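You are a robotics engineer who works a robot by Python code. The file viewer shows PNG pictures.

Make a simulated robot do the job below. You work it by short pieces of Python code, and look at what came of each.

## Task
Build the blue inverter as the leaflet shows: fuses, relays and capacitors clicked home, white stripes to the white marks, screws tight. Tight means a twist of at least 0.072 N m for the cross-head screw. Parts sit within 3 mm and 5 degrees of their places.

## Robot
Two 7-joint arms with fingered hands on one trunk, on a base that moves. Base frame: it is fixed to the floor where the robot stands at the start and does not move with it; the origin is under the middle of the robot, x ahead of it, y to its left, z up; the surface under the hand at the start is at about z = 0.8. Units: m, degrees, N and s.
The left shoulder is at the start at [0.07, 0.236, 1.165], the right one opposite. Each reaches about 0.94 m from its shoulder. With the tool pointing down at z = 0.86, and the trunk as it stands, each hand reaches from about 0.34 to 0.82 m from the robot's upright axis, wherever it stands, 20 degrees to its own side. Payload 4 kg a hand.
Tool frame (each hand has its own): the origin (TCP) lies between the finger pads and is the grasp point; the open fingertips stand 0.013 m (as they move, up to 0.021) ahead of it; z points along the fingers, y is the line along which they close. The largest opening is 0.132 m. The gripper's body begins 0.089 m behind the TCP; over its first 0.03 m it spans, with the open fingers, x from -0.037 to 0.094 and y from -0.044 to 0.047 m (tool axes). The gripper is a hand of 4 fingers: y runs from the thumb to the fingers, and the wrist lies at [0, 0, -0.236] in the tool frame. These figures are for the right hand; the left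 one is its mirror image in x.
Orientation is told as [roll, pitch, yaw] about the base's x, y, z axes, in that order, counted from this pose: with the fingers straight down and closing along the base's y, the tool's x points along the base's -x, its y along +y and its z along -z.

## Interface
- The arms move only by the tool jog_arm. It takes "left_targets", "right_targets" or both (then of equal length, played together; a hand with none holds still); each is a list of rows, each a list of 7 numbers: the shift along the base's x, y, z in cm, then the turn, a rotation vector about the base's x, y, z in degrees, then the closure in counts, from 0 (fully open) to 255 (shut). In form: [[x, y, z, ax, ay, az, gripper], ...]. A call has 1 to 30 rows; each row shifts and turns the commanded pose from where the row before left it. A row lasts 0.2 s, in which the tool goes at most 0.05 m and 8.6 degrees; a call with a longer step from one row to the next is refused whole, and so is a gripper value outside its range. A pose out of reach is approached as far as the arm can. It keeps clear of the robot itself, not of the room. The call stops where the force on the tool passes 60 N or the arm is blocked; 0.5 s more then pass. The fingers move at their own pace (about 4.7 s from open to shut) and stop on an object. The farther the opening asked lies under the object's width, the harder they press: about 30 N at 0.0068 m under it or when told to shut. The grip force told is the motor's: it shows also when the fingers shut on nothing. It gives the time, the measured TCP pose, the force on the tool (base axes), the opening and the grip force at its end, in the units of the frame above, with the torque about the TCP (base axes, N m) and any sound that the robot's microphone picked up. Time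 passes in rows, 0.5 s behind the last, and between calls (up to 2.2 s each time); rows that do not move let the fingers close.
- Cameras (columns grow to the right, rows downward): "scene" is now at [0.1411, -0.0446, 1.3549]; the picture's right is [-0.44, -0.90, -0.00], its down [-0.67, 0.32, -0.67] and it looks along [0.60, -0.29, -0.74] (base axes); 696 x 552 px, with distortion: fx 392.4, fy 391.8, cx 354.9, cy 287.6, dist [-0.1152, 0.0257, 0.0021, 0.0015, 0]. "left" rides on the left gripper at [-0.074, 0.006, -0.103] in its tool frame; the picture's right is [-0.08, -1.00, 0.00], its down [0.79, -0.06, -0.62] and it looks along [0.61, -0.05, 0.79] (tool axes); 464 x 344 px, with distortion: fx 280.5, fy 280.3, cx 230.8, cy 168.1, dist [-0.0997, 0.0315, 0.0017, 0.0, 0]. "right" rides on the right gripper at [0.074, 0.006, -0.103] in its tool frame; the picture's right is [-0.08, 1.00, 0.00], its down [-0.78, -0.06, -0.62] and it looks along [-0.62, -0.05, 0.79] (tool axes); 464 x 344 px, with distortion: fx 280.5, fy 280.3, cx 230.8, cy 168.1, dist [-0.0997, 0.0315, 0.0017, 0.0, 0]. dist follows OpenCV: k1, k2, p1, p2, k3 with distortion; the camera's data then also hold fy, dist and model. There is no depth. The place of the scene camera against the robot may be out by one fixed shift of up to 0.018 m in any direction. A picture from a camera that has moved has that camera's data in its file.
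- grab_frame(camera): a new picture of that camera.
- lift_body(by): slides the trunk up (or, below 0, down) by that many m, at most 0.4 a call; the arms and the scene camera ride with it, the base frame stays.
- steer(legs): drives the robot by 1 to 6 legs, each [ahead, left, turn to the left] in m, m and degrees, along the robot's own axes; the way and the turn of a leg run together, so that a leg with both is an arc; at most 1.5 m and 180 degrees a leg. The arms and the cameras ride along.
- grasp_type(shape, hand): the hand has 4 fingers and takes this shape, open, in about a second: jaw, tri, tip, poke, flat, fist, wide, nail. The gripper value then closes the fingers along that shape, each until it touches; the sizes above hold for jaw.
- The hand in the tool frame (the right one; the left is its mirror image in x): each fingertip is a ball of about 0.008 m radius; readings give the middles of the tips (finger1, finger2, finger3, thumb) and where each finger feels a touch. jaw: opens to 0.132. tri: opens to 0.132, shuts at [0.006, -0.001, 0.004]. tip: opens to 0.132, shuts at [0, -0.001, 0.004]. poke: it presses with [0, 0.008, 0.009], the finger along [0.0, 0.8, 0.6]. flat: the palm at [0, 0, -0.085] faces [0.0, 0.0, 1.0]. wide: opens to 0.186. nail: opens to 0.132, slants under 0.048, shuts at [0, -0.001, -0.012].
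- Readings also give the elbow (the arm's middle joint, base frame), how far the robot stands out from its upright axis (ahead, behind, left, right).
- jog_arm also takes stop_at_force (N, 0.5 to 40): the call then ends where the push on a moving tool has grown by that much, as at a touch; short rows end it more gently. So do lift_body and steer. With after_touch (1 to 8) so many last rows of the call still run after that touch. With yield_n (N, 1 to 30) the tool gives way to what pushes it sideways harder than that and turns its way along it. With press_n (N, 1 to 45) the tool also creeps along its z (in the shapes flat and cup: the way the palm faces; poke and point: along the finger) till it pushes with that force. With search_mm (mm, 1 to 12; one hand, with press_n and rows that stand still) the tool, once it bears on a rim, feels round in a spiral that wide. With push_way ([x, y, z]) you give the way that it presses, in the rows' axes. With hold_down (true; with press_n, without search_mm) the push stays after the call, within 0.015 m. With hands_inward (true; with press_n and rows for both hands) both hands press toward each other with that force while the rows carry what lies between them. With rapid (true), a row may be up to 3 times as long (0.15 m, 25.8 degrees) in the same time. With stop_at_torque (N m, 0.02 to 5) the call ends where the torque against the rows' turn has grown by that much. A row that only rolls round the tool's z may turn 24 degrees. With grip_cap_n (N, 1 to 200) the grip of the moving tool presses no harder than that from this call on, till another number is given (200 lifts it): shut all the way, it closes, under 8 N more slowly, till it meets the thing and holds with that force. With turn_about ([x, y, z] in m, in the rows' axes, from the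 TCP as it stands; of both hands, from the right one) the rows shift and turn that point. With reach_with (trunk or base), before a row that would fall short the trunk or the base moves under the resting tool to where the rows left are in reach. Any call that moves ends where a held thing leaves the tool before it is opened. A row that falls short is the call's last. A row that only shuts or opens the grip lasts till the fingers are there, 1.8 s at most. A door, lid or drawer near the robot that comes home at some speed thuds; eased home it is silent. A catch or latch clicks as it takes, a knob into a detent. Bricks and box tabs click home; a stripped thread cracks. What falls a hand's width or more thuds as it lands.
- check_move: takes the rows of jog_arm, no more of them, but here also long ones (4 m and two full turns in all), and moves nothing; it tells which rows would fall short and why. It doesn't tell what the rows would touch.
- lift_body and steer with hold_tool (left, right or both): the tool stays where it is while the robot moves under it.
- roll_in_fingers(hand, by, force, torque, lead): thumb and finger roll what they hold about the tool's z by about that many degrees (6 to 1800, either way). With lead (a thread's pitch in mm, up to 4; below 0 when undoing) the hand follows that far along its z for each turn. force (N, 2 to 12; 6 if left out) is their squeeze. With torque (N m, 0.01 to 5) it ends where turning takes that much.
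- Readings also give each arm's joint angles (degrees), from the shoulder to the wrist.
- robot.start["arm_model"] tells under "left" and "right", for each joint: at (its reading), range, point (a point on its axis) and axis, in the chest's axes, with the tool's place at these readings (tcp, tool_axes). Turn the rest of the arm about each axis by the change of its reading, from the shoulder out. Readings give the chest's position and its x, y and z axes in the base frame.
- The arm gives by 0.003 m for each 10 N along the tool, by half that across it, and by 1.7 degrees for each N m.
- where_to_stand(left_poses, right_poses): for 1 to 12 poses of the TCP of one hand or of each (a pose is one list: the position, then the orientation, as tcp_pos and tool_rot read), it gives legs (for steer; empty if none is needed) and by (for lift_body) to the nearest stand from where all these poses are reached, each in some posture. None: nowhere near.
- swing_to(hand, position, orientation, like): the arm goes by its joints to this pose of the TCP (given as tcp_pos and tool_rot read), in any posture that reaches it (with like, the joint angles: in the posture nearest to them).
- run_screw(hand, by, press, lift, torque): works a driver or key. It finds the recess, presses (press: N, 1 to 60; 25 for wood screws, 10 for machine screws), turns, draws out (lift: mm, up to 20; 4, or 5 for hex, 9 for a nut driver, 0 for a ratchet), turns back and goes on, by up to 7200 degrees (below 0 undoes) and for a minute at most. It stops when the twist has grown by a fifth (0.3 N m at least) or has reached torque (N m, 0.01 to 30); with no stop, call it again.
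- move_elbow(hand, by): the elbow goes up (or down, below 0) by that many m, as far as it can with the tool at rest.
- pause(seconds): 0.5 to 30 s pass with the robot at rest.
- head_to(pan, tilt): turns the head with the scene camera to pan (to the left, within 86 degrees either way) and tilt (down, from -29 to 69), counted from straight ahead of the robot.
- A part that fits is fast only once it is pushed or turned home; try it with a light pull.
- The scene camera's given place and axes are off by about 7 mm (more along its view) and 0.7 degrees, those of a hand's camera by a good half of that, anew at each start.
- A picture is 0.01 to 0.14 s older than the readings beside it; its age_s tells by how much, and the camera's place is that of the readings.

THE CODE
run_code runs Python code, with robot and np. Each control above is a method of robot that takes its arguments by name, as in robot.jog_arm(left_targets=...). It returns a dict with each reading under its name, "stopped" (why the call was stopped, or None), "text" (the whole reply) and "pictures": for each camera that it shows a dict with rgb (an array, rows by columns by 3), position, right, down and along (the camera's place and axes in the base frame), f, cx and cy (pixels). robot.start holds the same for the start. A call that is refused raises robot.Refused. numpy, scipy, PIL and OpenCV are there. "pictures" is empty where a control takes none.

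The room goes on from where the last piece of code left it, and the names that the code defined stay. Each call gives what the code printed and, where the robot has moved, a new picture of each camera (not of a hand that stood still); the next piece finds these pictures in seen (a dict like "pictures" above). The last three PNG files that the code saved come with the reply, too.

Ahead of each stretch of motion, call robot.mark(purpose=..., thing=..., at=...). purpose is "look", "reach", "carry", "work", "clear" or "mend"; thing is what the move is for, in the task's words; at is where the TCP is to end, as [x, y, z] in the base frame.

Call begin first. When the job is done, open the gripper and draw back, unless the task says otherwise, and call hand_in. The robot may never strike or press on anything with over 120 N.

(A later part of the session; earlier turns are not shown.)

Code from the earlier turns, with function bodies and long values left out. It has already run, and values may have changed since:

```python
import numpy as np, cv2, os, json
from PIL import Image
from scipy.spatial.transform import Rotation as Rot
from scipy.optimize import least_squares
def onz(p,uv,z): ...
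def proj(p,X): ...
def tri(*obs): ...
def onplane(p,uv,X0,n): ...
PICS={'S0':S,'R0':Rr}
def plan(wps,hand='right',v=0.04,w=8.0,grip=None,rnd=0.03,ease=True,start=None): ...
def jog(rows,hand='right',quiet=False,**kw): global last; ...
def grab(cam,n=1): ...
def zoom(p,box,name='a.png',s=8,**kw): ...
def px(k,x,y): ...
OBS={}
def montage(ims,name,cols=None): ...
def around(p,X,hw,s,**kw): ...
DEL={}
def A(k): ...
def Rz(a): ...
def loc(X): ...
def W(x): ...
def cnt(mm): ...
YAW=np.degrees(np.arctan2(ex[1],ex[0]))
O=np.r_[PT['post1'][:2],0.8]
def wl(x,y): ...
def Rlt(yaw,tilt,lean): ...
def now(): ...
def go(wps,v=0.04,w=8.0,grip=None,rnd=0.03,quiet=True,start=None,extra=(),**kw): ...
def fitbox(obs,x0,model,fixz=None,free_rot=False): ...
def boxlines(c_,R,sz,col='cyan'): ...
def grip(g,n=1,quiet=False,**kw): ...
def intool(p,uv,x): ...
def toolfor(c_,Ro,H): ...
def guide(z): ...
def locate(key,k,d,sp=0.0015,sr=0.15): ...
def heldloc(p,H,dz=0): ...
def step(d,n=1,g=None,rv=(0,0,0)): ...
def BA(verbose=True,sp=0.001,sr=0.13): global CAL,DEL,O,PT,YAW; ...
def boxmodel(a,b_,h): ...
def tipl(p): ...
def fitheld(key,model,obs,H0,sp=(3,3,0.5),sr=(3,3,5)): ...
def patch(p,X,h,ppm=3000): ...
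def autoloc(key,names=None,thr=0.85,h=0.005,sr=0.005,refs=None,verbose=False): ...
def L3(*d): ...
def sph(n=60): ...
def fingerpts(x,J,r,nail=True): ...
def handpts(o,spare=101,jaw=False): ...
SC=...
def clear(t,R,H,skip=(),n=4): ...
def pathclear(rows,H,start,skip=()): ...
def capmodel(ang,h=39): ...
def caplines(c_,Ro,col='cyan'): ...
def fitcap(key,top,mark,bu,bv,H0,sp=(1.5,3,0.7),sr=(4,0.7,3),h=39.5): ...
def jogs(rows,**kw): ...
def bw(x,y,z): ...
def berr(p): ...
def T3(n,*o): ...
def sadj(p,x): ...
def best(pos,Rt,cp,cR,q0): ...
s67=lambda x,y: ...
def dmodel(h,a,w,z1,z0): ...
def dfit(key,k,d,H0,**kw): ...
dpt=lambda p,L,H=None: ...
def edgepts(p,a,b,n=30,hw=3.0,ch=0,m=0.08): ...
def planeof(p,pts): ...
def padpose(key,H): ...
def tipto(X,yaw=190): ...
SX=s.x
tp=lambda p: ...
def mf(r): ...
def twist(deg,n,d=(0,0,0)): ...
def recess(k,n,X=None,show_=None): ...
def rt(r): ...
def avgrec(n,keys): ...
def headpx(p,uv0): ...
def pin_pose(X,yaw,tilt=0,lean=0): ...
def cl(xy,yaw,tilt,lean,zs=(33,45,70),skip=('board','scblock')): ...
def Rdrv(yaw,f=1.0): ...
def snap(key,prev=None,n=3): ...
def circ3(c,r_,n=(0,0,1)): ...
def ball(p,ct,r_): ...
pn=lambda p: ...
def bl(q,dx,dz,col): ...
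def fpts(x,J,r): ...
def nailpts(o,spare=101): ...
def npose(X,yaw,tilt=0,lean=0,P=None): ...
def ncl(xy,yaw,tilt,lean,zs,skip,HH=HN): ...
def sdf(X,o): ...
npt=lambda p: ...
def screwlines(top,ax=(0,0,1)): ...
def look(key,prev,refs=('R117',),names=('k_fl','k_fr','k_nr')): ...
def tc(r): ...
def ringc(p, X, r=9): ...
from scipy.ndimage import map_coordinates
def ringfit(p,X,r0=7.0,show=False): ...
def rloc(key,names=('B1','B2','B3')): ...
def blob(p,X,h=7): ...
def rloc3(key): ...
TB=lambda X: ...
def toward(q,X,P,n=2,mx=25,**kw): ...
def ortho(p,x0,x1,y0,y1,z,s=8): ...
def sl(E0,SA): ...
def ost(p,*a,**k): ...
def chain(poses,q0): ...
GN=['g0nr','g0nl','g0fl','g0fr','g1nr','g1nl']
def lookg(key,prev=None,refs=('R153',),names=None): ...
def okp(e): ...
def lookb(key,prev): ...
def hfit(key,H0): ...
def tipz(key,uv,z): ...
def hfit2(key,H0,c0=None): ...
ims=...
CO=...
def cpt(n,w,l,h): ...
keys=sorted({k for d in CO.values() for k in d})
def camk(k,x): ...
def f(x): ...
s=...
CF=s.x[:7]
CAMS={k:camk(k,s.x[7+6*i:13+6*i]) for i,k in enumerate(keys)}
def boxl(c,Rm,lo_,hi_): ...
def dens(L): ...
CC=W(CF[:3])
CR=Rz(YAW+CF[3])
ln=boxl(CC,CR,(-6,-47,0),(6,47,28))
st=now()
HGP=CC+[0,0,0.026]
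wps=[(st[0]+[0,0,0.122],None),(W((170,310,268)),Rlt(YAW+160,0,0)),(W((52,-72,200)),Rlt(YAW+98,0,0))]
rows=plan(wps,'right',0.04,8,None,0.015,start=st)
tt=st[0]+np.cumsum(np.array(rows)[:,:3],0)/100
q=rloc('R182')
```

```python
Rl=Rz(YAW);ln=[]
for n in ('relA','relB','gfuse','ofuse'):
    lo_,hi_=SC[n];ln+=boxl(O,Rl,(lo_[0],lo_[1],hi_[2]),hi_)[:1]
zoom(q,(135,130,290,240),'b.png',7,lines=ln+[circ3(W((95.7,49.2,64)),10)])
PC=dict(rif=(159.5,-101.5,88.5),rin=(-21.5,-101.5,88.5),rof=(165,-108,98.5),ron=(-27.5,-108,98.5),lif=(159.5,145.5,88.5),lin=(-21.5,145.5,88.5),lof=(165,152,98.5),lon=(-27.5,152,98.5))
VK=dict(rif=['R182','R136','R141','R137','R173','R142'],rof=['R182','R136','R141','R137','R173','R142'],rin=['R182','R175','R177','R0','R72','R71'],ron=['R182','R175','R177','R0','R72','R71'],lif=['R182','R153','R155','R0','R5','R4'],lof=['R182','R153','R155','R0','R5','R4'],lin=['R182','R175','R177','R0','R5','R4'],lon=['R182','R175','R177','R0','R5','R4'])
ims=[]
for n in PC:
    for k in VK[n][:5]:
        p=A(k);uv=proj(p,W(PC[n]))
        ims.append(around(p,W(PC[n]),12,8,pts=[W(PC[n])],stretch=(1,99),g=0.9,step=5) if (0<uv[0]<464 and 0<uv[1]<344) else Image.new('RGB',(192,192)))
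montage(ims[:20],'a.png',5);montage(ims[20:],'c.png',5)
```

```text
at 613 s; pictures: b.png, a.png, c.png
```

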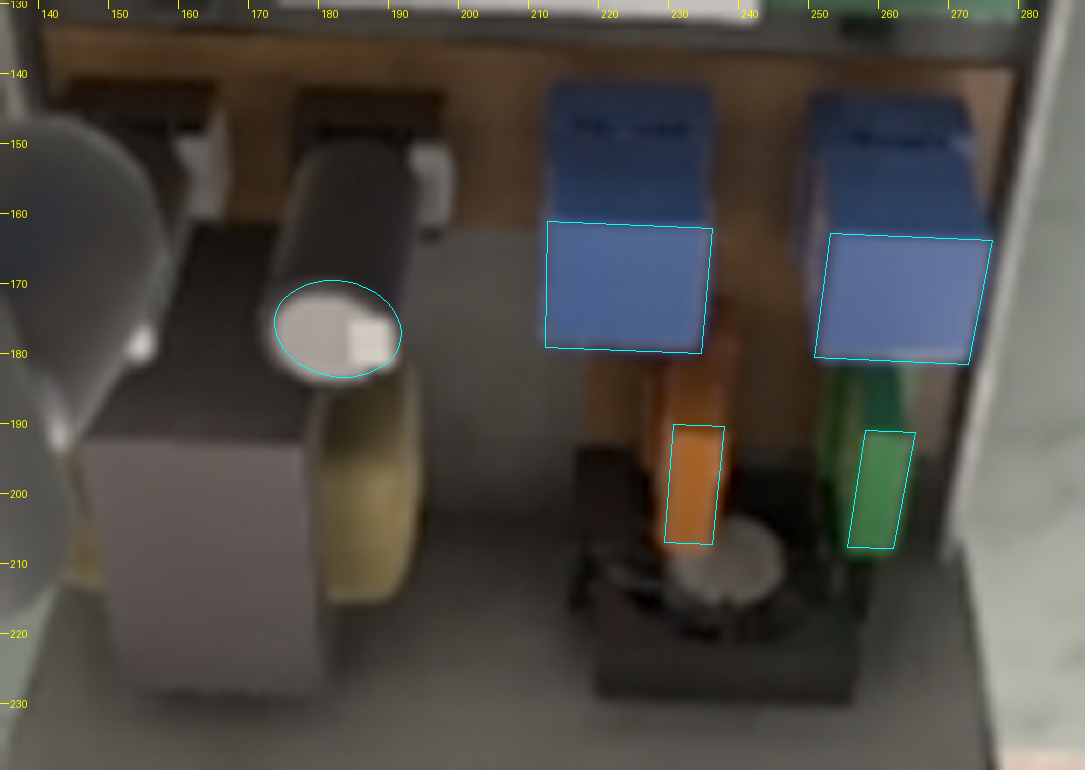

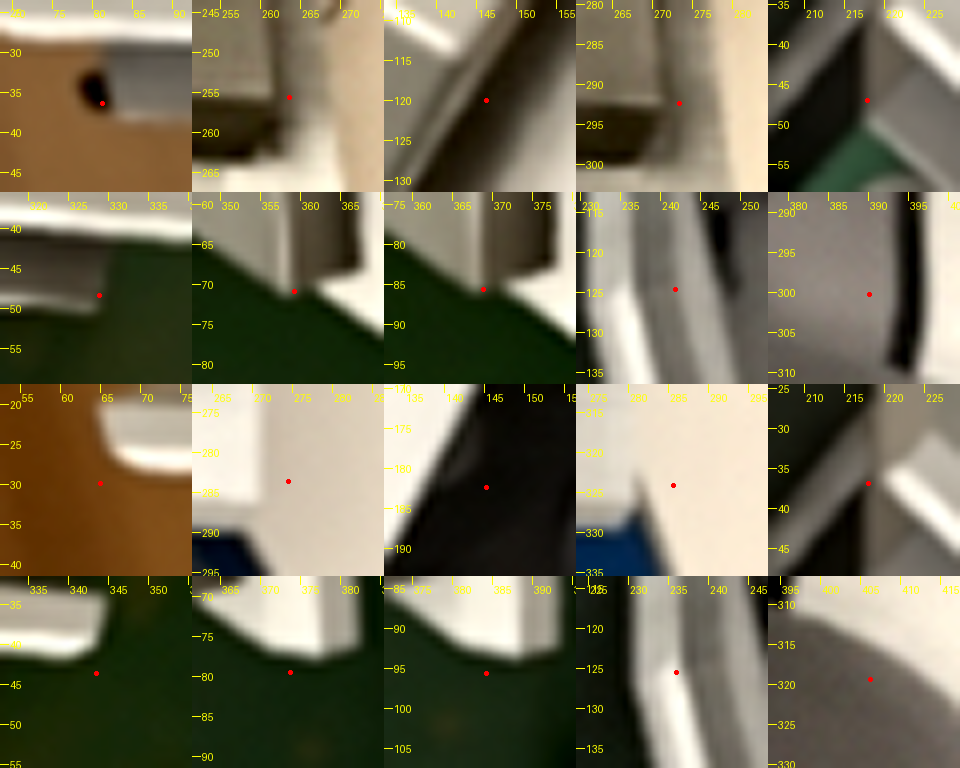

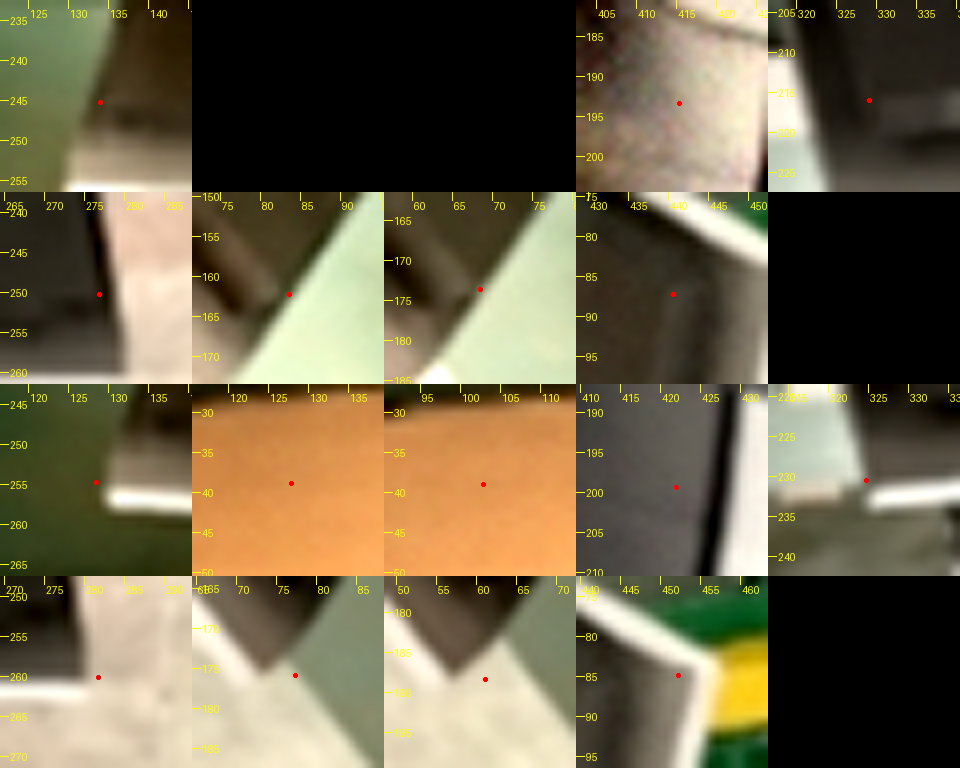

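```python
PO=dict(rif=dict(R182=(82.3,38.3),R136=(261.0,255.8),R137=(270.3,292.6),R141=(143.5,115.5),R173=(217.5,50.0)),rin=dict(R182=(328.3,50.7),R175=(358.0,71.3),R177=(368.4,85.8)),
rof=dict(R182=(67.5,28.3),R173=(219.5,35.8)),ron=dict(R182=(340.5,42),R175=(370.5,76.5),R177=(381,92.3)),
lof=dict(R182=(129.8,255.7),R5=(324,232)),lon=dict(R182=(279.8,261.0),R175=(73.3,176.3),R177=(56.8,188.5)),lif=dict(R182=(135.8,246),R5=(329.5,216)),lin=dict(R182=(275,250.5),R175=(81.7,162),R177=(66.3,173.5)))
for n,d in PO.items():
    X,e=tri(*[(A(k),uv) for k,uv in d.items()]);PT[n]=X;print(n,loc(X).round(1),np.abs(e).max())
    for k,uv in d.items(): OBS.setdefault(n,{})[k]=np.array(uv)
for n,z in (('rif',89.5),('rin',89.5),('rof',95),('ron',95),('lof',95),('lon',95)): print(n,loc(onz(q,PO[n]['R182'],0.8+z/1000)).round(1))
zoom(A('R141'),(90,50,200,215),'a.png',5);zoom(A('R175'),(330,0,400,90),'b.png',8);zoom(A('R136'),(220,230,290,300),'c.png',9)
```

```text
rif [ 158.3 -100.3   89.4] 1.7
rin [ -20.9 -100.2   89.9] 0.4
rof [ 164.4 -108.7   95.8] 0.2
ron [ -26.7 -107.9   93.7] 0.3
lof [164.9 156.8  96.8] 0.3
lon [-26.5 156.4  97.5] 0.6
lif [158.4 149.1  86.5] 0.3
lin [-20.1 146.8  88.5] 0.7
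rif [ 158.6 -100.4   89.5]
rin [ -21.1 -100.1   89.5]
rof [ 164.9 -108.4   95. ]
ron [ -26.4 -108.2   95. ]
lof [165.7 159.1  95. ]
lon [-26.7 159.3  95. ]
at 613 s; pictures: a.png, b.png, c.png
```

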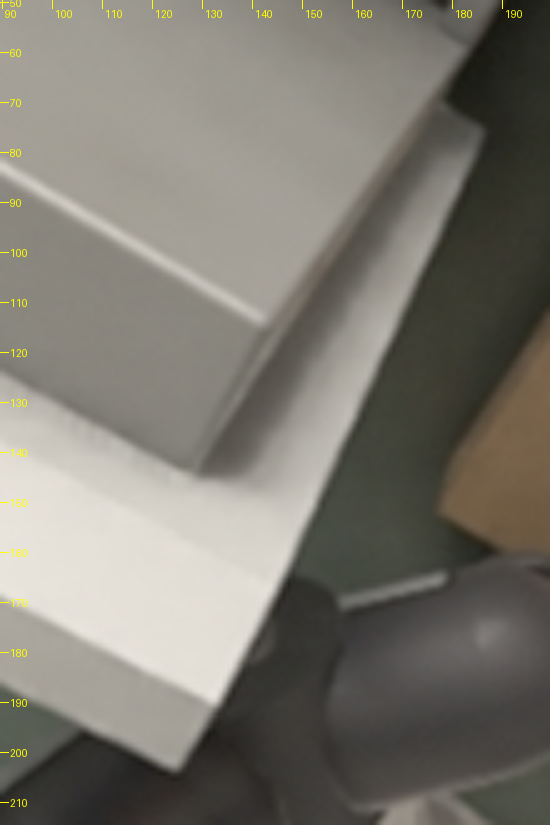

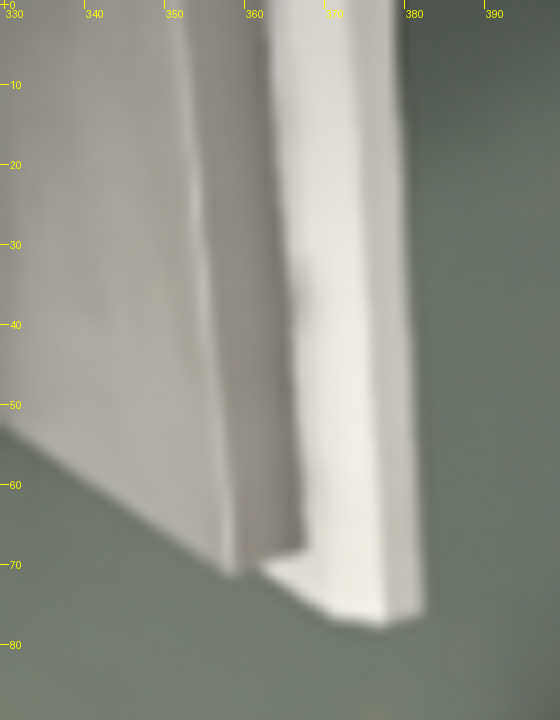

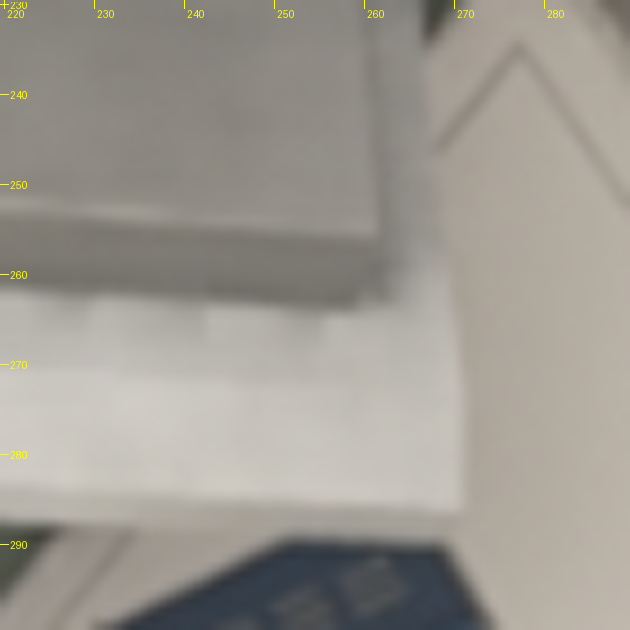

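```python
PJ=np.array([-0.8,-1.2,8.7])/1000;HGP=CC+[0,0,0.025]
tg=npose(HGP,90+CF[3],0,0,PJ);st=q['tool']
rows=plan([(tg[0]+[0,0,0.07],tg[1]),(tg[0]+[0,0,0.03],tg[1])],'right',0.04,8,cnt(44),0.02,start=st);print(len(rows),robot.check_move(right_targets=rows+step((0,0,-30)))['text'][:200])
r=jog(rows,quiet=True);print(r['right_joint angles'],r['right_elbow'])
q=snap('R183',None,8)
def coverl(c,Rm,l=257): return dens(boxl(c,Rm,(-93.3,-l/2,-83),(93.3,l/2,0))[1:2])+boxl(c,Rm,(-7,-48,0),(7,48,30))
zoom(q,(0,0,464,344),'a.png',3,step=20,lines=coverl(CC,CR))
```

```text
10 every row is in reach
right fingertips at the last pose, as now bent (base frame): [[0.519, -0.622, 0.911], [0.517, -0.599, 0.911], [0.516, -0.576, 0.911], [0.602, -0.59, 0.912]]
t 615.5 [0.5625, -0.5947, 0.945] [-0.3, 0.4, 96.2] F [0.2, -0.3, -0.3] open 0.0439 None
[48.9, 127.7, -115.6, 76.0, -33.6, 35.2, -86.4] [0.3686, -0.4127, 1.4177]
at 616 s; pictures: scene, right, a.png
```

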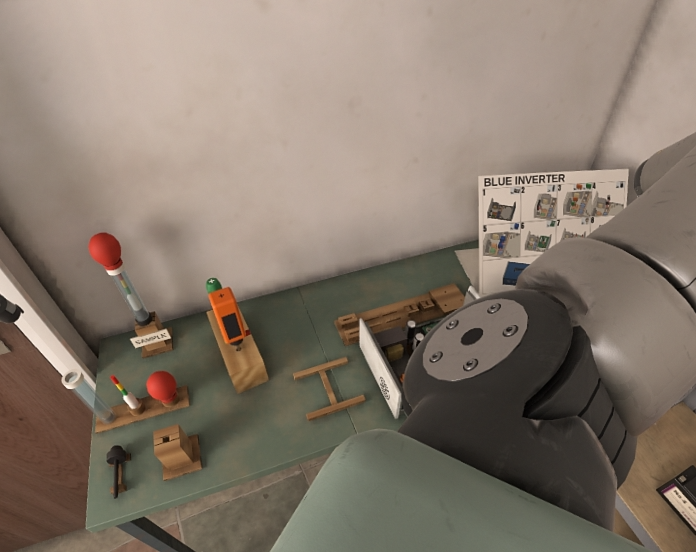

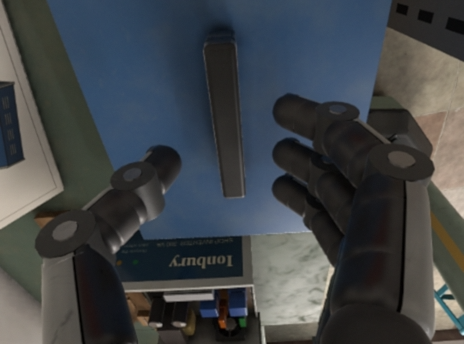

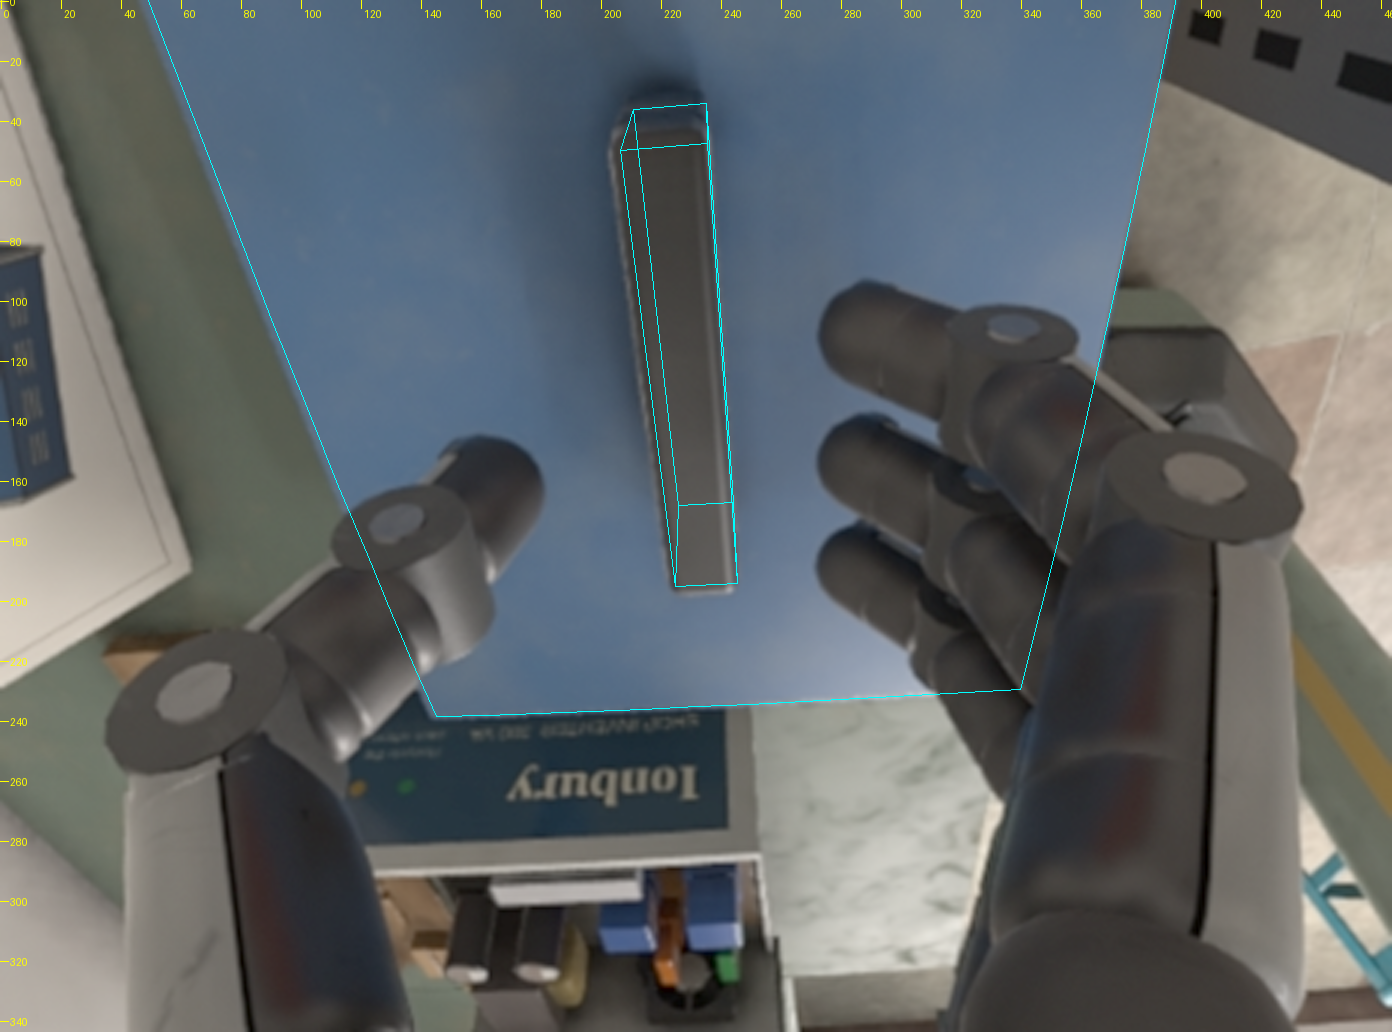

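```python
CW,CL=186.8,258.0
def cedges(p,c,Rm,vmax=(150,90),ur=(165,285),hw=5):
    im=p['rgb'].astype('f');bl=(im[:,:,2]-im[:,:,0]);out=[]
    E=[('f',np.array([[CW/2,y,0] for y in np.arange(-70,100,4.)]),np.array([1,0,0.])),('n',np.array([[-CW/2,y,0] for y in np.arange(-70,100,4.)]),np.array([-1,0,0.])),('l',np.array([[x,CL/2,0] for x in np.arange(-90,90,4.)]),np.array([0,1,0.]))]
    for nm,Ps,nr in E:
        for P_ in Ps:
            X=c+Rm@P_/1000;uv=proj(p,X)
            if not(6<uv[0]<457 and 3<uv[1]<338): continue
            if (nm=='f' and uv[1]>vmax[0]) or (nm=='n' and uv[1]>vmax[1]) or (nm=='l' and not ur[0]<uv[0]<ur[1]): continue
            tg_=proj(p,X+Rm@np.cross(nr,[0,0,1])/1000)-uv;n2=np.array([-tg_[1],tg_[0]]);n2/=np.linalg.norm(n2)
            ss=np.arange(-hw,hw+.01,0.1);U=uv+np.outer(ss,n2);V=np.array([map_coordinates(im[:,:,k],[U[:,1],U[:,0]],order=3,mode='nearest') for k in range(3)])
            g=np.linalg.norm(np.gradient(V,axis=1),axis=0);i=g.argmax()
            if 3<i<len(ss)-4 and g[i]>0.5: out.append((nm,P_,nr,U[i],n2))
    return out
def cfit(p,c,Rm,sz=1.0,st_=0.3,**kw):
    c0,R0=c,Rm;x=np.zeros(6)
    T=lambda x:(c0+x[:3]/1000,Rot.from_rotvec(np.radians(x[3:])).as_matrix()@R0)
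    for hw in (6,2.5):
        ed=cedges(p,*T(x),hw=hw,**kw)
        def f(x):
            c,Rm=T(x);uv=proj(p,c+np.array([e[1] for e in ed])@Rm.T/1000)
            return np.r_[[(u-e[3])@e[4]/0.5 for u,e in zip(uv,ed)],x[:2]/10,x[2]/sz,x[3:5]/st_,x[5]/5]
        s=least_squares(f,x,loss='soft_l1');x=s.x
    print('cover fit',x.round(2),{k:sum(e[0]==k for e in ed) for k in 'fnl'},'rms',(np.std(s.fun[:-6])*.5).round(2));return T(x)
c1,R1=cfit(q,CC,CR,st_=0.1);print(loc(c1),np.degrees(np.arctan2(R1[1,0],R1[0,0]))-YAW)
h0=onz(q,(219.5,40.5),c1[2]+0.030);h1=onz(q,(234,197.5),c1[2]+0.030);print(loc(h0),loc(h1),loc((h0+h1)/2))
CC=c1;CYAW=np.degrees(np.arctan2(R1[1,0],R1[0,0]))-YAW;CR=Rz(YAW+CYAW)
assert np.linalg.norm(loc(c1)-CF[:3])<4
tg=npose(CC+[0,0,0.025],90+CYAW,0,0,PJ)
r=go([tg],v=0.012,grip=cnt(34),start=q['tool'],stop_at_force=6)
q=snap('R184','R183',4);c2,R2=cfit(q,CC,CR,st_=0.1);t,R=q['tool'];e=R.T@(c2+[0,0,0.025]-t)*1000;print(e)
if r['stopped'] is None and abs(e[1]+1.2)<2.5 and abs(e[2]-8.7)<2.5:
    r=grip(255,2,quiet=True,grip_cap_n=200);tc(r);print(r['right_ft_torque'])
    q=snap('R185','R184',4);c2,R2=cfit(q,CC,CR)
zoom(q,(0,0,464,344),'a.png',2,step=20,lines=coverl(c2,R2,CL))
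```

```text
cover fit [ 0.95 -1.05  1.4  -0.01 -0.    0.03] {'f': 24, 'n': 13, 'l': 29} rms 0.17
[ -22.9617 -301.2142   82.2699] -2.139544361223704
[ -25.5114 -352.0878  112.2699] [ -21.0727 -250.5927  112.2699] [ -23.2921 -301.3403  112.2699]
t 617.2 [0.5587, -0.5947, 0.9149] [-0.1, 0.4, 95.8] F [0.3, -0.2, -0.3] open 0.0344 None
cover fit [ 0.17 -0.58 -0.18 -0.   -0.03  0.03] {'f': 19, 'n': 10, 'l': 26} rms 0.36
[-0.5882 -2.593   8.9021]
t 619.4 [0.5582, -0.5948, 0.9146] [0.0, 0.4, 95.8] F [-0.5, -1.0, 0.3] open 0.012 None
  touch [[22.6, 4.5, 5.0], [0.0, 5.0, 5.5], [-23.4, 5.2, 4.2], [-0.2, -10.6, 3.1]] tips [[10.3, 4.5], [10.2, 5.8], [11.4, 4.8], [-17.4, 3.4]] grip 30.0 meanF [-0.47, 0.09, 0.06]
[0.04, 0.07, 0.01]
cover fit [ 0.08 -0.38 -0.22 -0.03 -0.19 -0.11] {'f': 19, 'n': 10, 'l': 26} rms 0.28
at 619 s; pictures: scene, right, a.png
```

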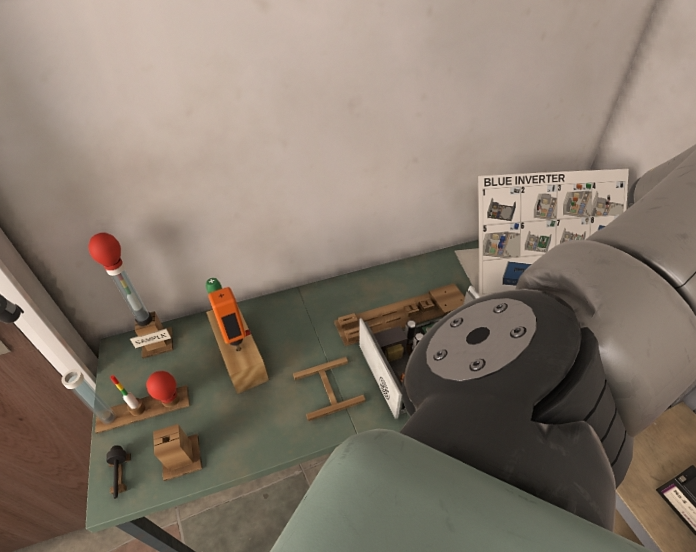

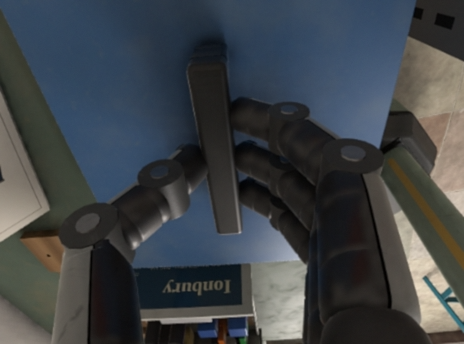

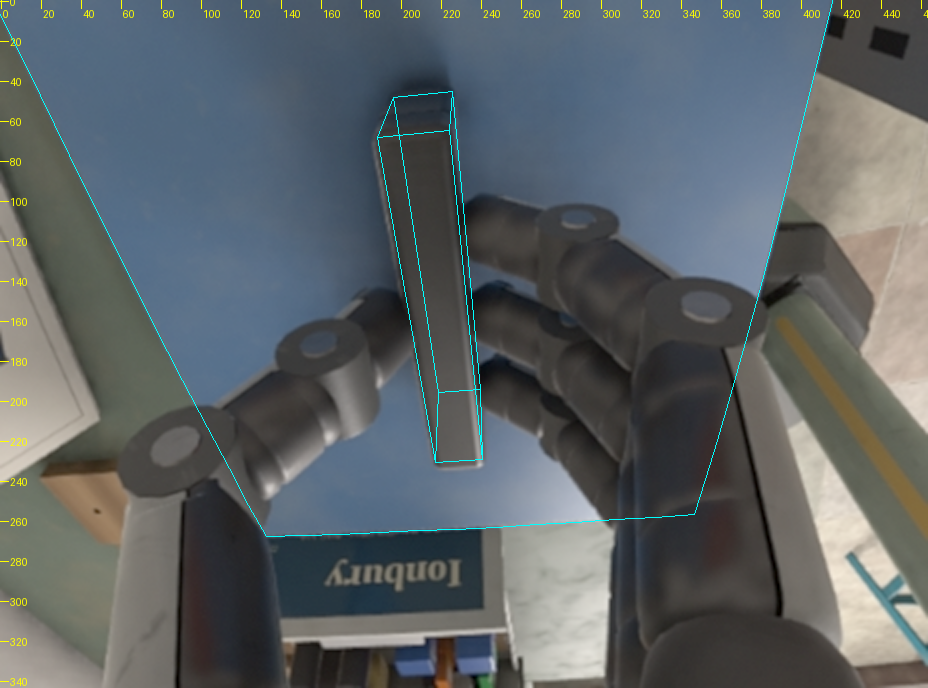

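```python
t,R=q['tool'];CH0=(R.T@(c2-t),R.T@R2)
FIN=W((69.0,21.7,91.5))
def coverto(c,Rm,H): 
    Rt=Rm@H[1].T;return np.array(c)-Rt@H[0],Rt
robot.mark(purpose='carry',thing='blue cover onto the chassis',at=[float(x) for x in coverto(FIN,Rz(YAW),CH0)[0]])
r=jog(step((0,0,4))+step((0,0,12))+step((0,0,92),4)+step((0,0,13))+step((0,0,5))+step((0,0,0),2),quiet=True);tc(r);print(r['right_ft_torque'])
q=snap('R186','R185',6);t,R=q['tool'];c3,R3=cfit(q,t+R@CH0[0],R@CH0[1],sz=1,st_=3);CH1=(R.T@(c3-t),R.T@R3)
def ang(Rm): return np.degrees(Rot.from_matrix(Rz(-YAW)@Rm).as_rotvec()).round(2)
print(loc(c3),ang(R3));zoom(q,(0,0,464,344),'a.png',2,step=20,lines=coverl(c3,R3,CL))
```

```text
t 621.7 [0.5577, -0.5944, 1.0404] [0.2, 0.3, 95.8] F [-0.1, 0.5, -5.8] open 0.012 None
  touch [[22.9, 5.2, 4.9], [-0.3, 5.2, 4.8], [-22.2, 5.4, 4.0], [-0.6, -11.3, 2.9]] tips [[10.3, 4.5], [10.2, 5.8], [10.9, 4.9], [-17.4, 3.4]] grip 29.4 meanF [0.19, 0.09, -6.31]
[0.03, 0.01, -0.03]
cover fit [ 0.51  0.57 -0.27 -0.3  -1.66  0.31] {'f': 17, 'n': 10, 'l': 26} rms 0.46
[ -22.6754 -300.7809  207.6761] [-0.46 -1.62 -1.84]
at 622 s; pictures: scene, right, a.png
```

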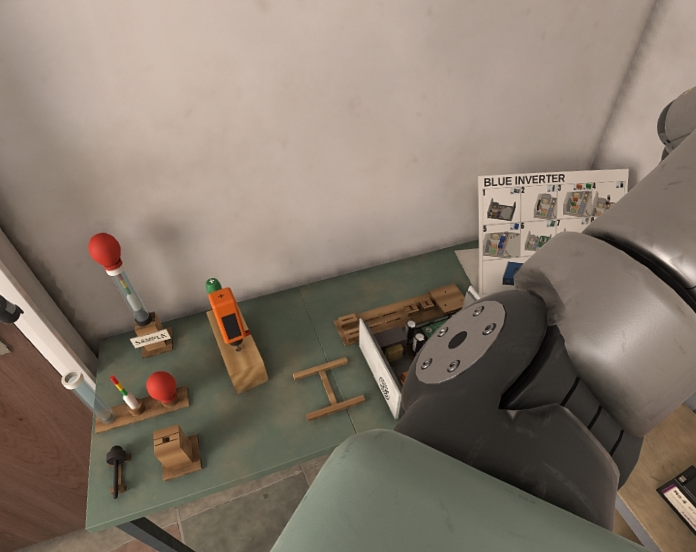

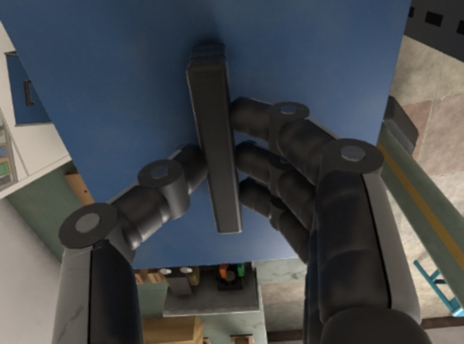

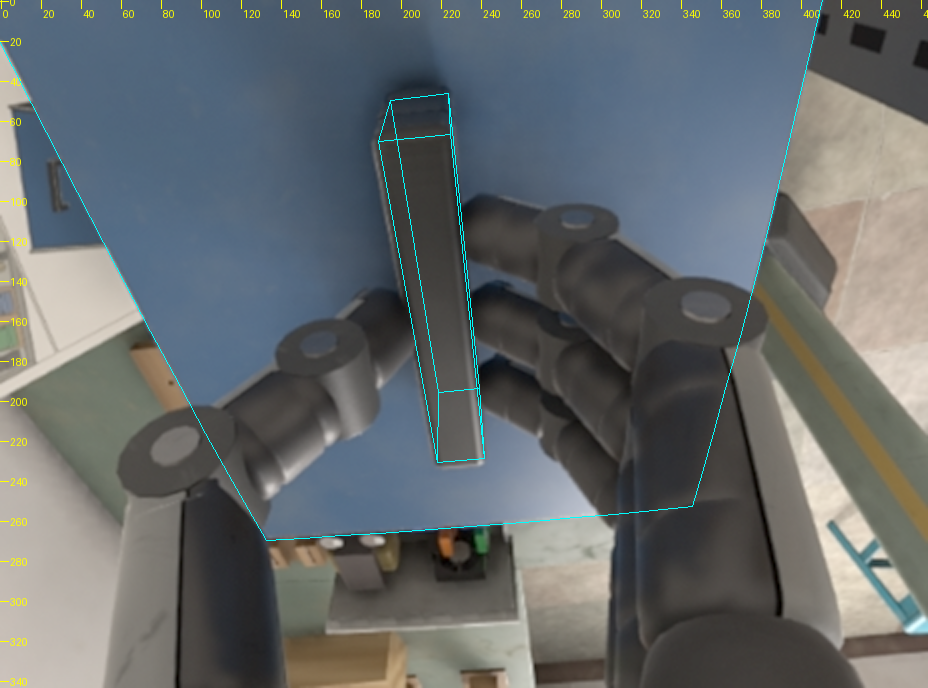

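```python
st=q['tool'];wps=[coverto(W((69,21.7,208)),Rz(YAW),CH1),coverto(W((69,21.7,189)),Rz(YAW),CH1)]
rows=plan(wps,'right',0.028,6,None,0.012,start=st);print(len(rows),robot.check_move(right_targets=rows+step((0,0,-98),3))['text'][:60])
r=jog(rows+step((0,0,0),2),quiet=True);tc(r);print(r['right_ft_torque'])
q=snap('R187','R182',8);t,R=q['tool'];c3,R3=cfit(q,t+R@CH1[0],R@CH1[1],sz=1,st_=2);print(loc(c3),ang(R3))
PICS['S23']=grab('scene',8);S=sadj(PICS['S23'],SX)
chl=dens(boxl(O,Rl,(-26.6,151.7,-3),(164.9,159,98.5))+boxl(O,Rl,(-26.6,-115.5,-3),(164.9,-108.2,98.5)))
zoom(q,(0,0,464,344),'a.png',3,step=20,lines=coverl(c3,R3,CL)+[(l,'yellow') for l in chl[:6]],pts=[PT[k] for k in GN+['kh1','kh2','k_fl']])
zoom(S,(330,260,480,440),'b.png',6,lines=dens(boxl(c3,R3,(-93.4,-129,-83),(93.4,129,0)))+[(l,'yellow') for l in chl[:6]])
```

```text
15 every row is in reach
right fingertips at the last pose, as 
t 625.2 [0.6019, -0.2623, 1.0235] [1.6, -0.2, 97.6] F [-0.4, 0.0, -5.6] open 0.0117 None
  touch [[22.7, 4.1, 4.6], [-0.6, 5.1, 5.2], [-24.6, 4.5, 4.3], [-0.2, -10.4, 2.9]] tips [[10.3, 4.5], [10.2, 5.8], [11.3, 4.5], [-17.4, 3.4]] grip 29.7 meanF [0.02, -0.14, -6.33]
[-0.06, 0.03, 0.0]
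cover fit [-0.46  0.3  -0.02 -0.49 -0.13 -0.19] {'f': 17, 'n': 11, 'l': 25} rms 0.42
[ 67.06    22.6478 190.2128] [-0.25 -0.12 -0.1 ]
at 625 s; pictures: scene, right, a.png, b.png
```

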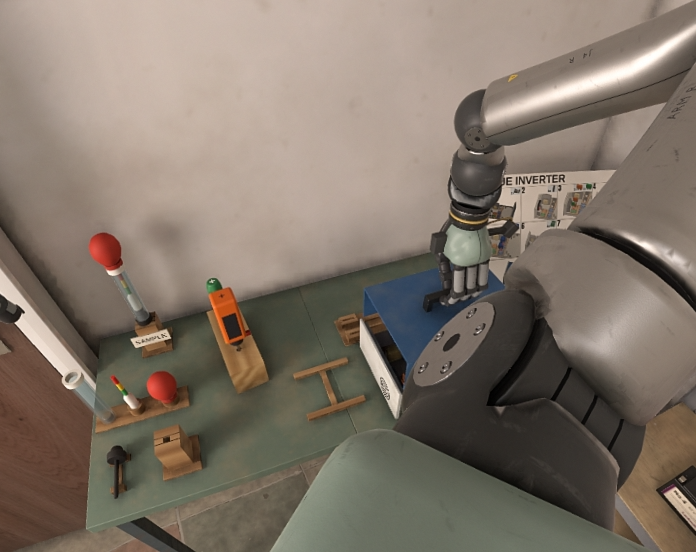

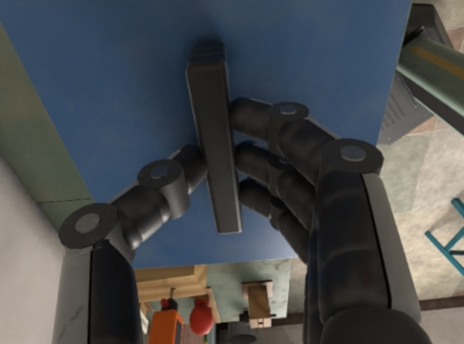

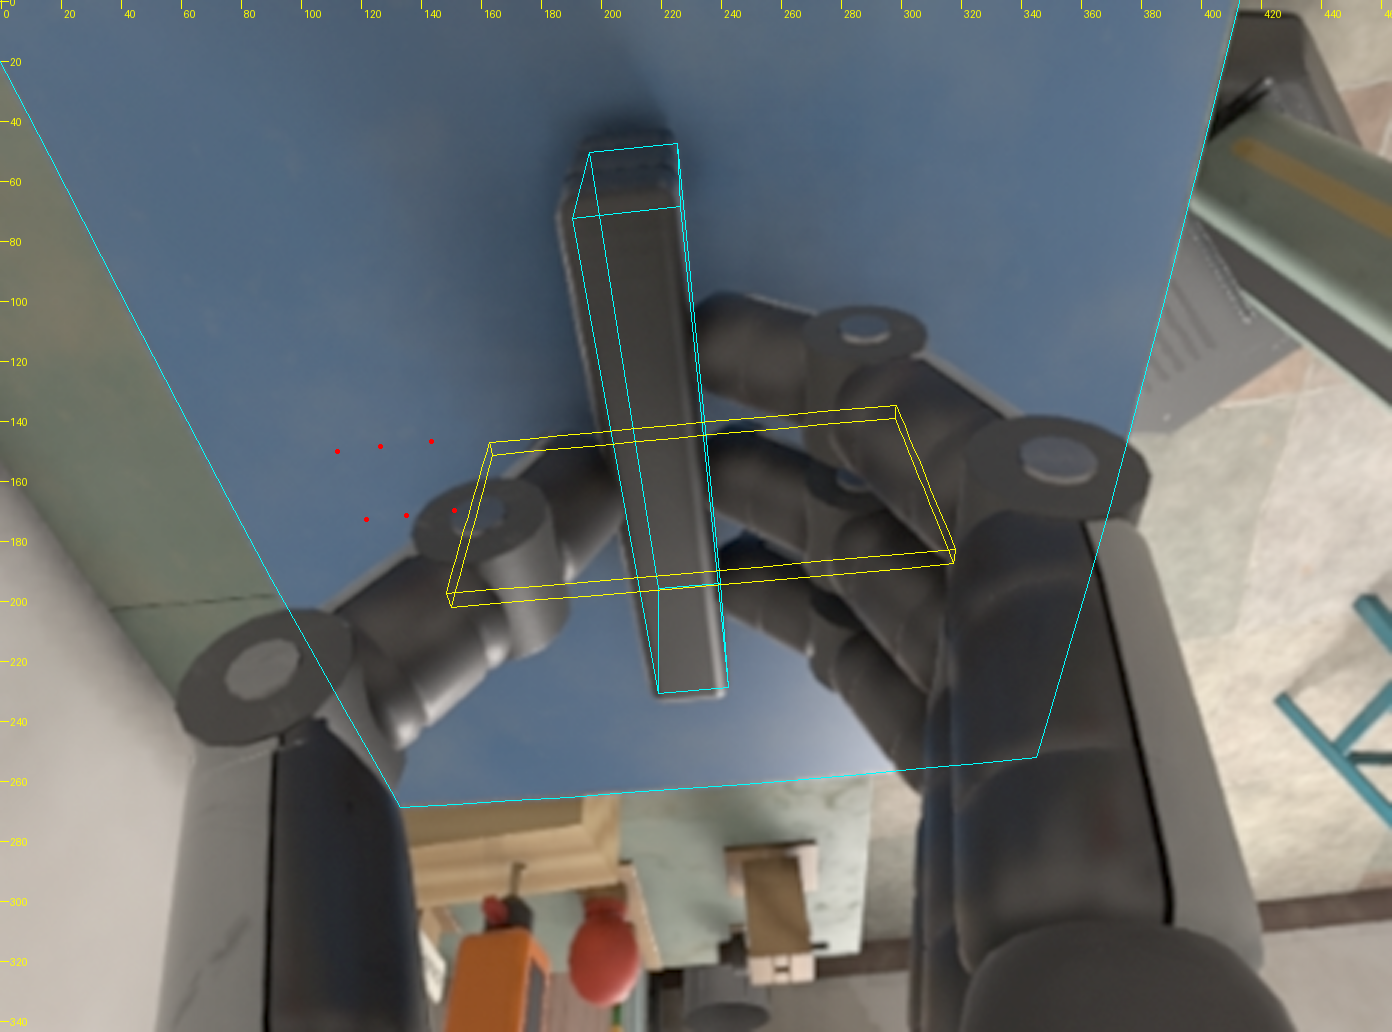

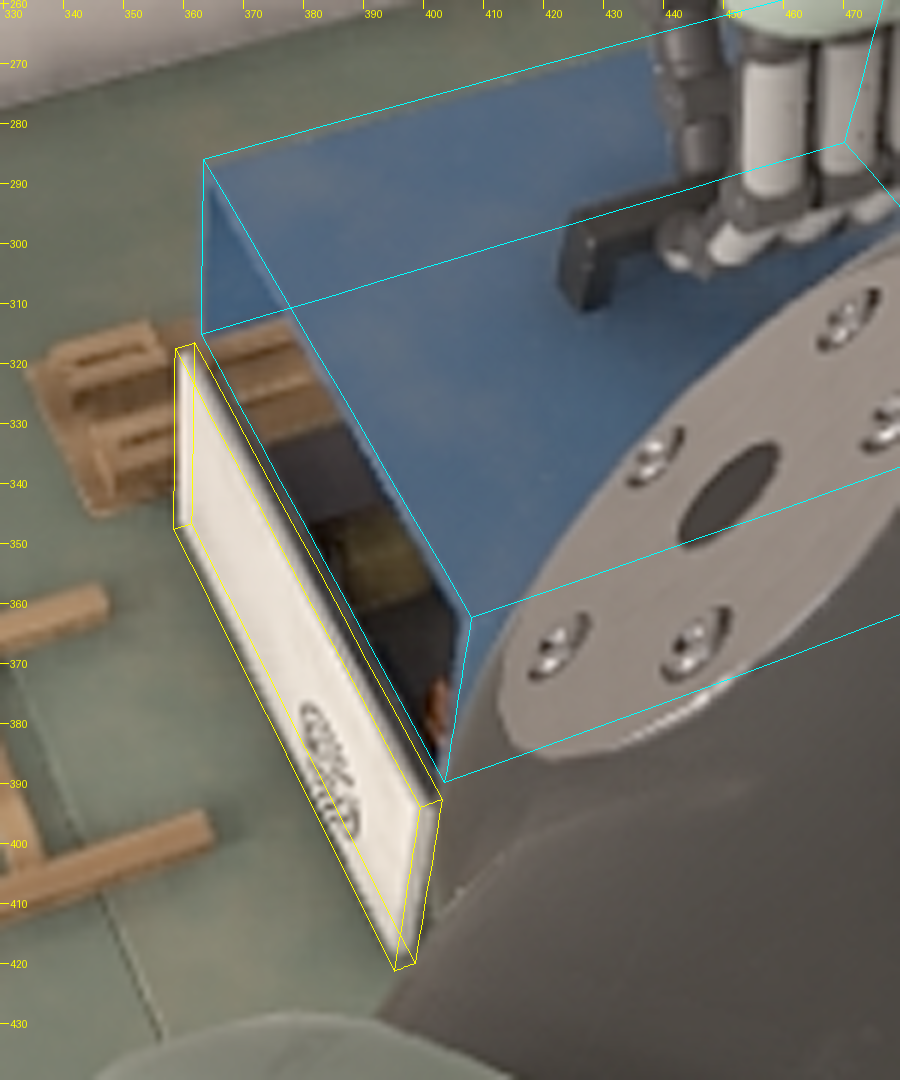

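```python
def tm(pa,pb,uv,hx=20,hy=8,sr=4,s=5):
    f=lambda p,a,b_:cv2.resize(p['rgb'][uv[1]-b_:uv[1]+b_+1,uv[0]-a:uv[0]+a+1].astype('f'),None,fx=s,fy=s,interpolation=cv2.INTER_CUBIC)
    m=cv2.matchTemplate(f(pb,hx+sr,hy+sr),f(pa,hx,hy),cv2.TM_CCOEFF_NORMED);j,i=np.unravel_index(m.argmax(),m.shape);return np.array(uv)+np.array([i,j])/s-sr,m.max()
p5=A('R185')
HF=[(207,66),(229,229)]
hp=[R2.T@(onplane(p5,uv,c2+R2[:,2]*0.030,R2[:,2])-c2)*1000 for uv in HF];print(hp)
def cfit2(p,H):
    t,R=p['tool'];c0,R0=t+R@H[0],R@H[1];x=np.zeros(6);ho=[tm(p5,p,uv,hx) for uv,hx in zip(HF,(24,15))];print([(a.round(1),round(float(b_),2)) for a,b_ in ho])
    T=lambda x:(c0+x[:3]/1000,Rot.from_rotvec(np.radians(x[3:])).as_matrix()@R0)
    for hw in (6,2.5):
        ed=cedges(p,*T(x),hw=hw,vmax=(190,125))
        def f(x):
            c,Rm=T(x);uv=proj(p,c+np.array([e[1] for e in ed])@Rm.T/1000)
            return np.r_[[(u-e[3])@e[4]/1.0 for u,e in zip(uv,ed)],(proj(p,c+np.array(hp)@Rm.T/1000)-np.array([h[0] for h in ho])).ravel()/0.25,x/10]
        s=least_squares(f,x,loss='soft_l1');x=s.x
    c,Rm=T(x);print('cover',loc(c).round(1),ang(Rm),'rms',np.std(s.fun[:-10]).round(2),(s.fun[-10:-6]*.25).round(1));return c,Rm,(R.T@(c-t),R.T@Rm)
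cfit2(A('R184'),CH0);cfit2(p5,CH0);cfit2(A('R186'),CH1);c3,R3,CH2=cfit2(q,CH1)
tn,Rn=now();print('by readings',loc(tn+Rn@CH2[0]).round(1),ang(Rn@CH2[1]),'DEL',DEL['R187'][:3]*1000,np.mean([DEL[k] for k in DEL if k[1:].isdigit() and int(k[1:])>124 and abs(DEL[k][:3]).max()<0.004],0)*np.r_[[1000]*3,[57.3]*3])
cs={n:c3+R3@cpt(n,CW,CL,83)/1000 for n in ('TFL','BFL','TNL','BNL')};cs.update(pf=W((164.9,159,98.5)),pn=W((-26.6,159,98.5)),pfb=W((164.9,159,-2.5)),pnb=W((-26.6,159,-2.5)))
montage([around(S,X,8,18,pts=[X],stretch=(1,99),g=0.8,step=2) for X in cs.values()],'a.png',4)
print({n:proj(S,X).round(1) for n,X in cs.items()})
```

```text
[array([ -0.2739, -48.1519,  30.    ]), array([-0.0458, 47.2207, 30.    ])]
[(array([208. ,  65.4]), 0.9), (array([229.6, 228.6]), 0.99)]
cover [ -23.  -301.7   82.1] [-0.03 -0.17 -2.2 ] rms 0.34 [-0.  0.  0. -0.]
[(array([207.,  66.]), 1.0), (array([229., 229.]), 1.0)]
cover [ -22.9 -301.6   82.1] [-0.05 -0.18 -2.25] rms 0.27 [ 0.  0.  0. -0.]
[(array([206.6,  66.2]), 0.98), (array([229.4, 228.2]), 0.99)]
cover [ -22.5 -301.4  207.7] [-0.31 -1.51 -1.87] rms 0.46 [-0.  -0.   0.1  0.1]
[(array([205.8,  66.4]), 0.96), (array([229.4, 228. ]), 0.99)]
cover [ 67.6  21.4 190.4] [0.06 0.42 0.14] rms 0.47 [ 0.1 -0.  -0.1  0.1]
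by readings [ 67.5  21.5 190.6] [-0.06  0.35  0.06] DEL [-0.5044 -0.2759 -0.5482] [-0.0631 -0.2579 -0.6706  0.004   0.008  -0.0219]
{'TFL': array([363.9, 285.9]), 'BFL': array([363.4, 315.4]), 'TNL': array([409.2, 361.4]), 'BNL': array([404.6, 389.6]), 'pf': array([358.7, 317.6]), 'pn': array([399.5, 394.1]), 'pfb': array([358.5, 347.6]), 'pnb': array([395.3, 421.2])}
at 625 s; pictures: a.png
```

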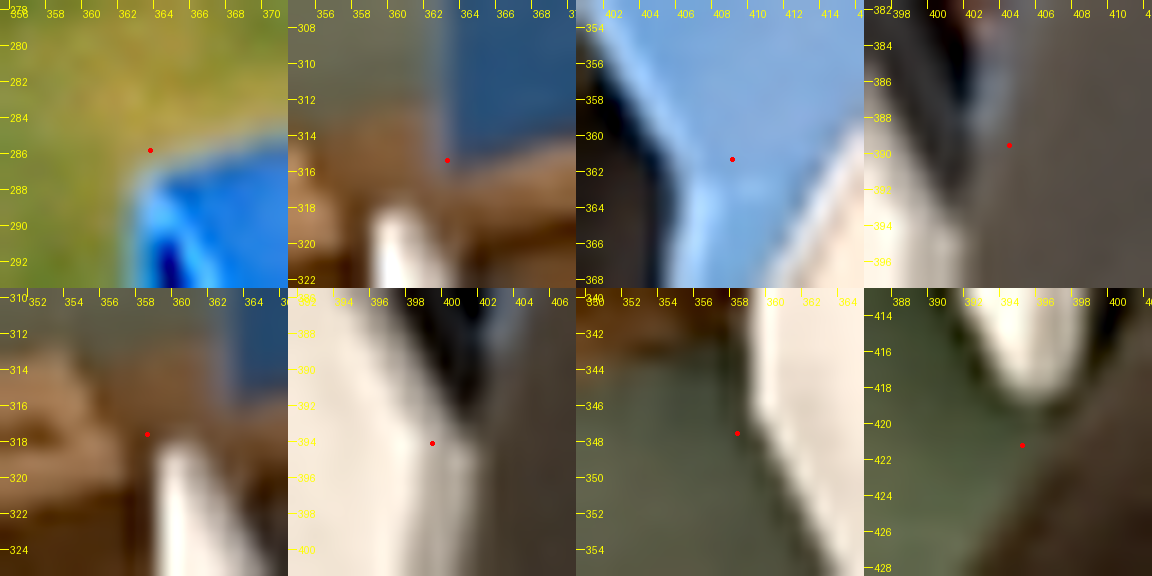

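```python
t1=coverto(W((69,21.0,184)),Rz(YAW),CH2);print((t1[0]-tn)*1000)
assert np.linalg.norm(t1[0]-tn)<0.01
rows=plan([t1],'right',0.004,2,None,0.001,start=(tn,Rn))+step((0,0,-24),10)+step((0,0,0),3)
r=jog(rows,quiet=True,stop_at_force=4);tc(r);print(r['right_ft_torque'])
q=snap('R188',None,6);c3,R3,CH3=cfit2(q,CH2)
PICS['S24']=grab('scene',8);S=sadj(PICS['S24'],SX);zoom(S,(330,260,480,440),'b.png',6)
```

```text
[ 1.3904 -0.325  -6.5926]
t 628.6 [0.6032, -0.2623, 0.9929] [1.4, -0.1, 97.7] F [-0.5, 0.9, -6.7] open 0.0114 None
  touch [[23.0, 4.0, 5.5], [0.3, 5.0, 5.4], [-23.3, 4.7, 4.2], [0.1, -10.7, 2.8]] tips [[10.3, 4.5], [10.2, 5.8], [9.8, 3.2], [-17.9, 3.2]] grip 30.4 meanF [0.11, 0.47, -6.19]
[0.0, 0.02, -0.02]
[(array([205.4,  66.6]), 0.97), (array([228.8, 228. ]), 0.99)]
cover [ 68.4  21.2 159.1] [0.09 0.2  0.2 ] rms 0.38 [ 0.   0.   0.  -0.2]
at 629 s; pictures: scene, right, b.png
```

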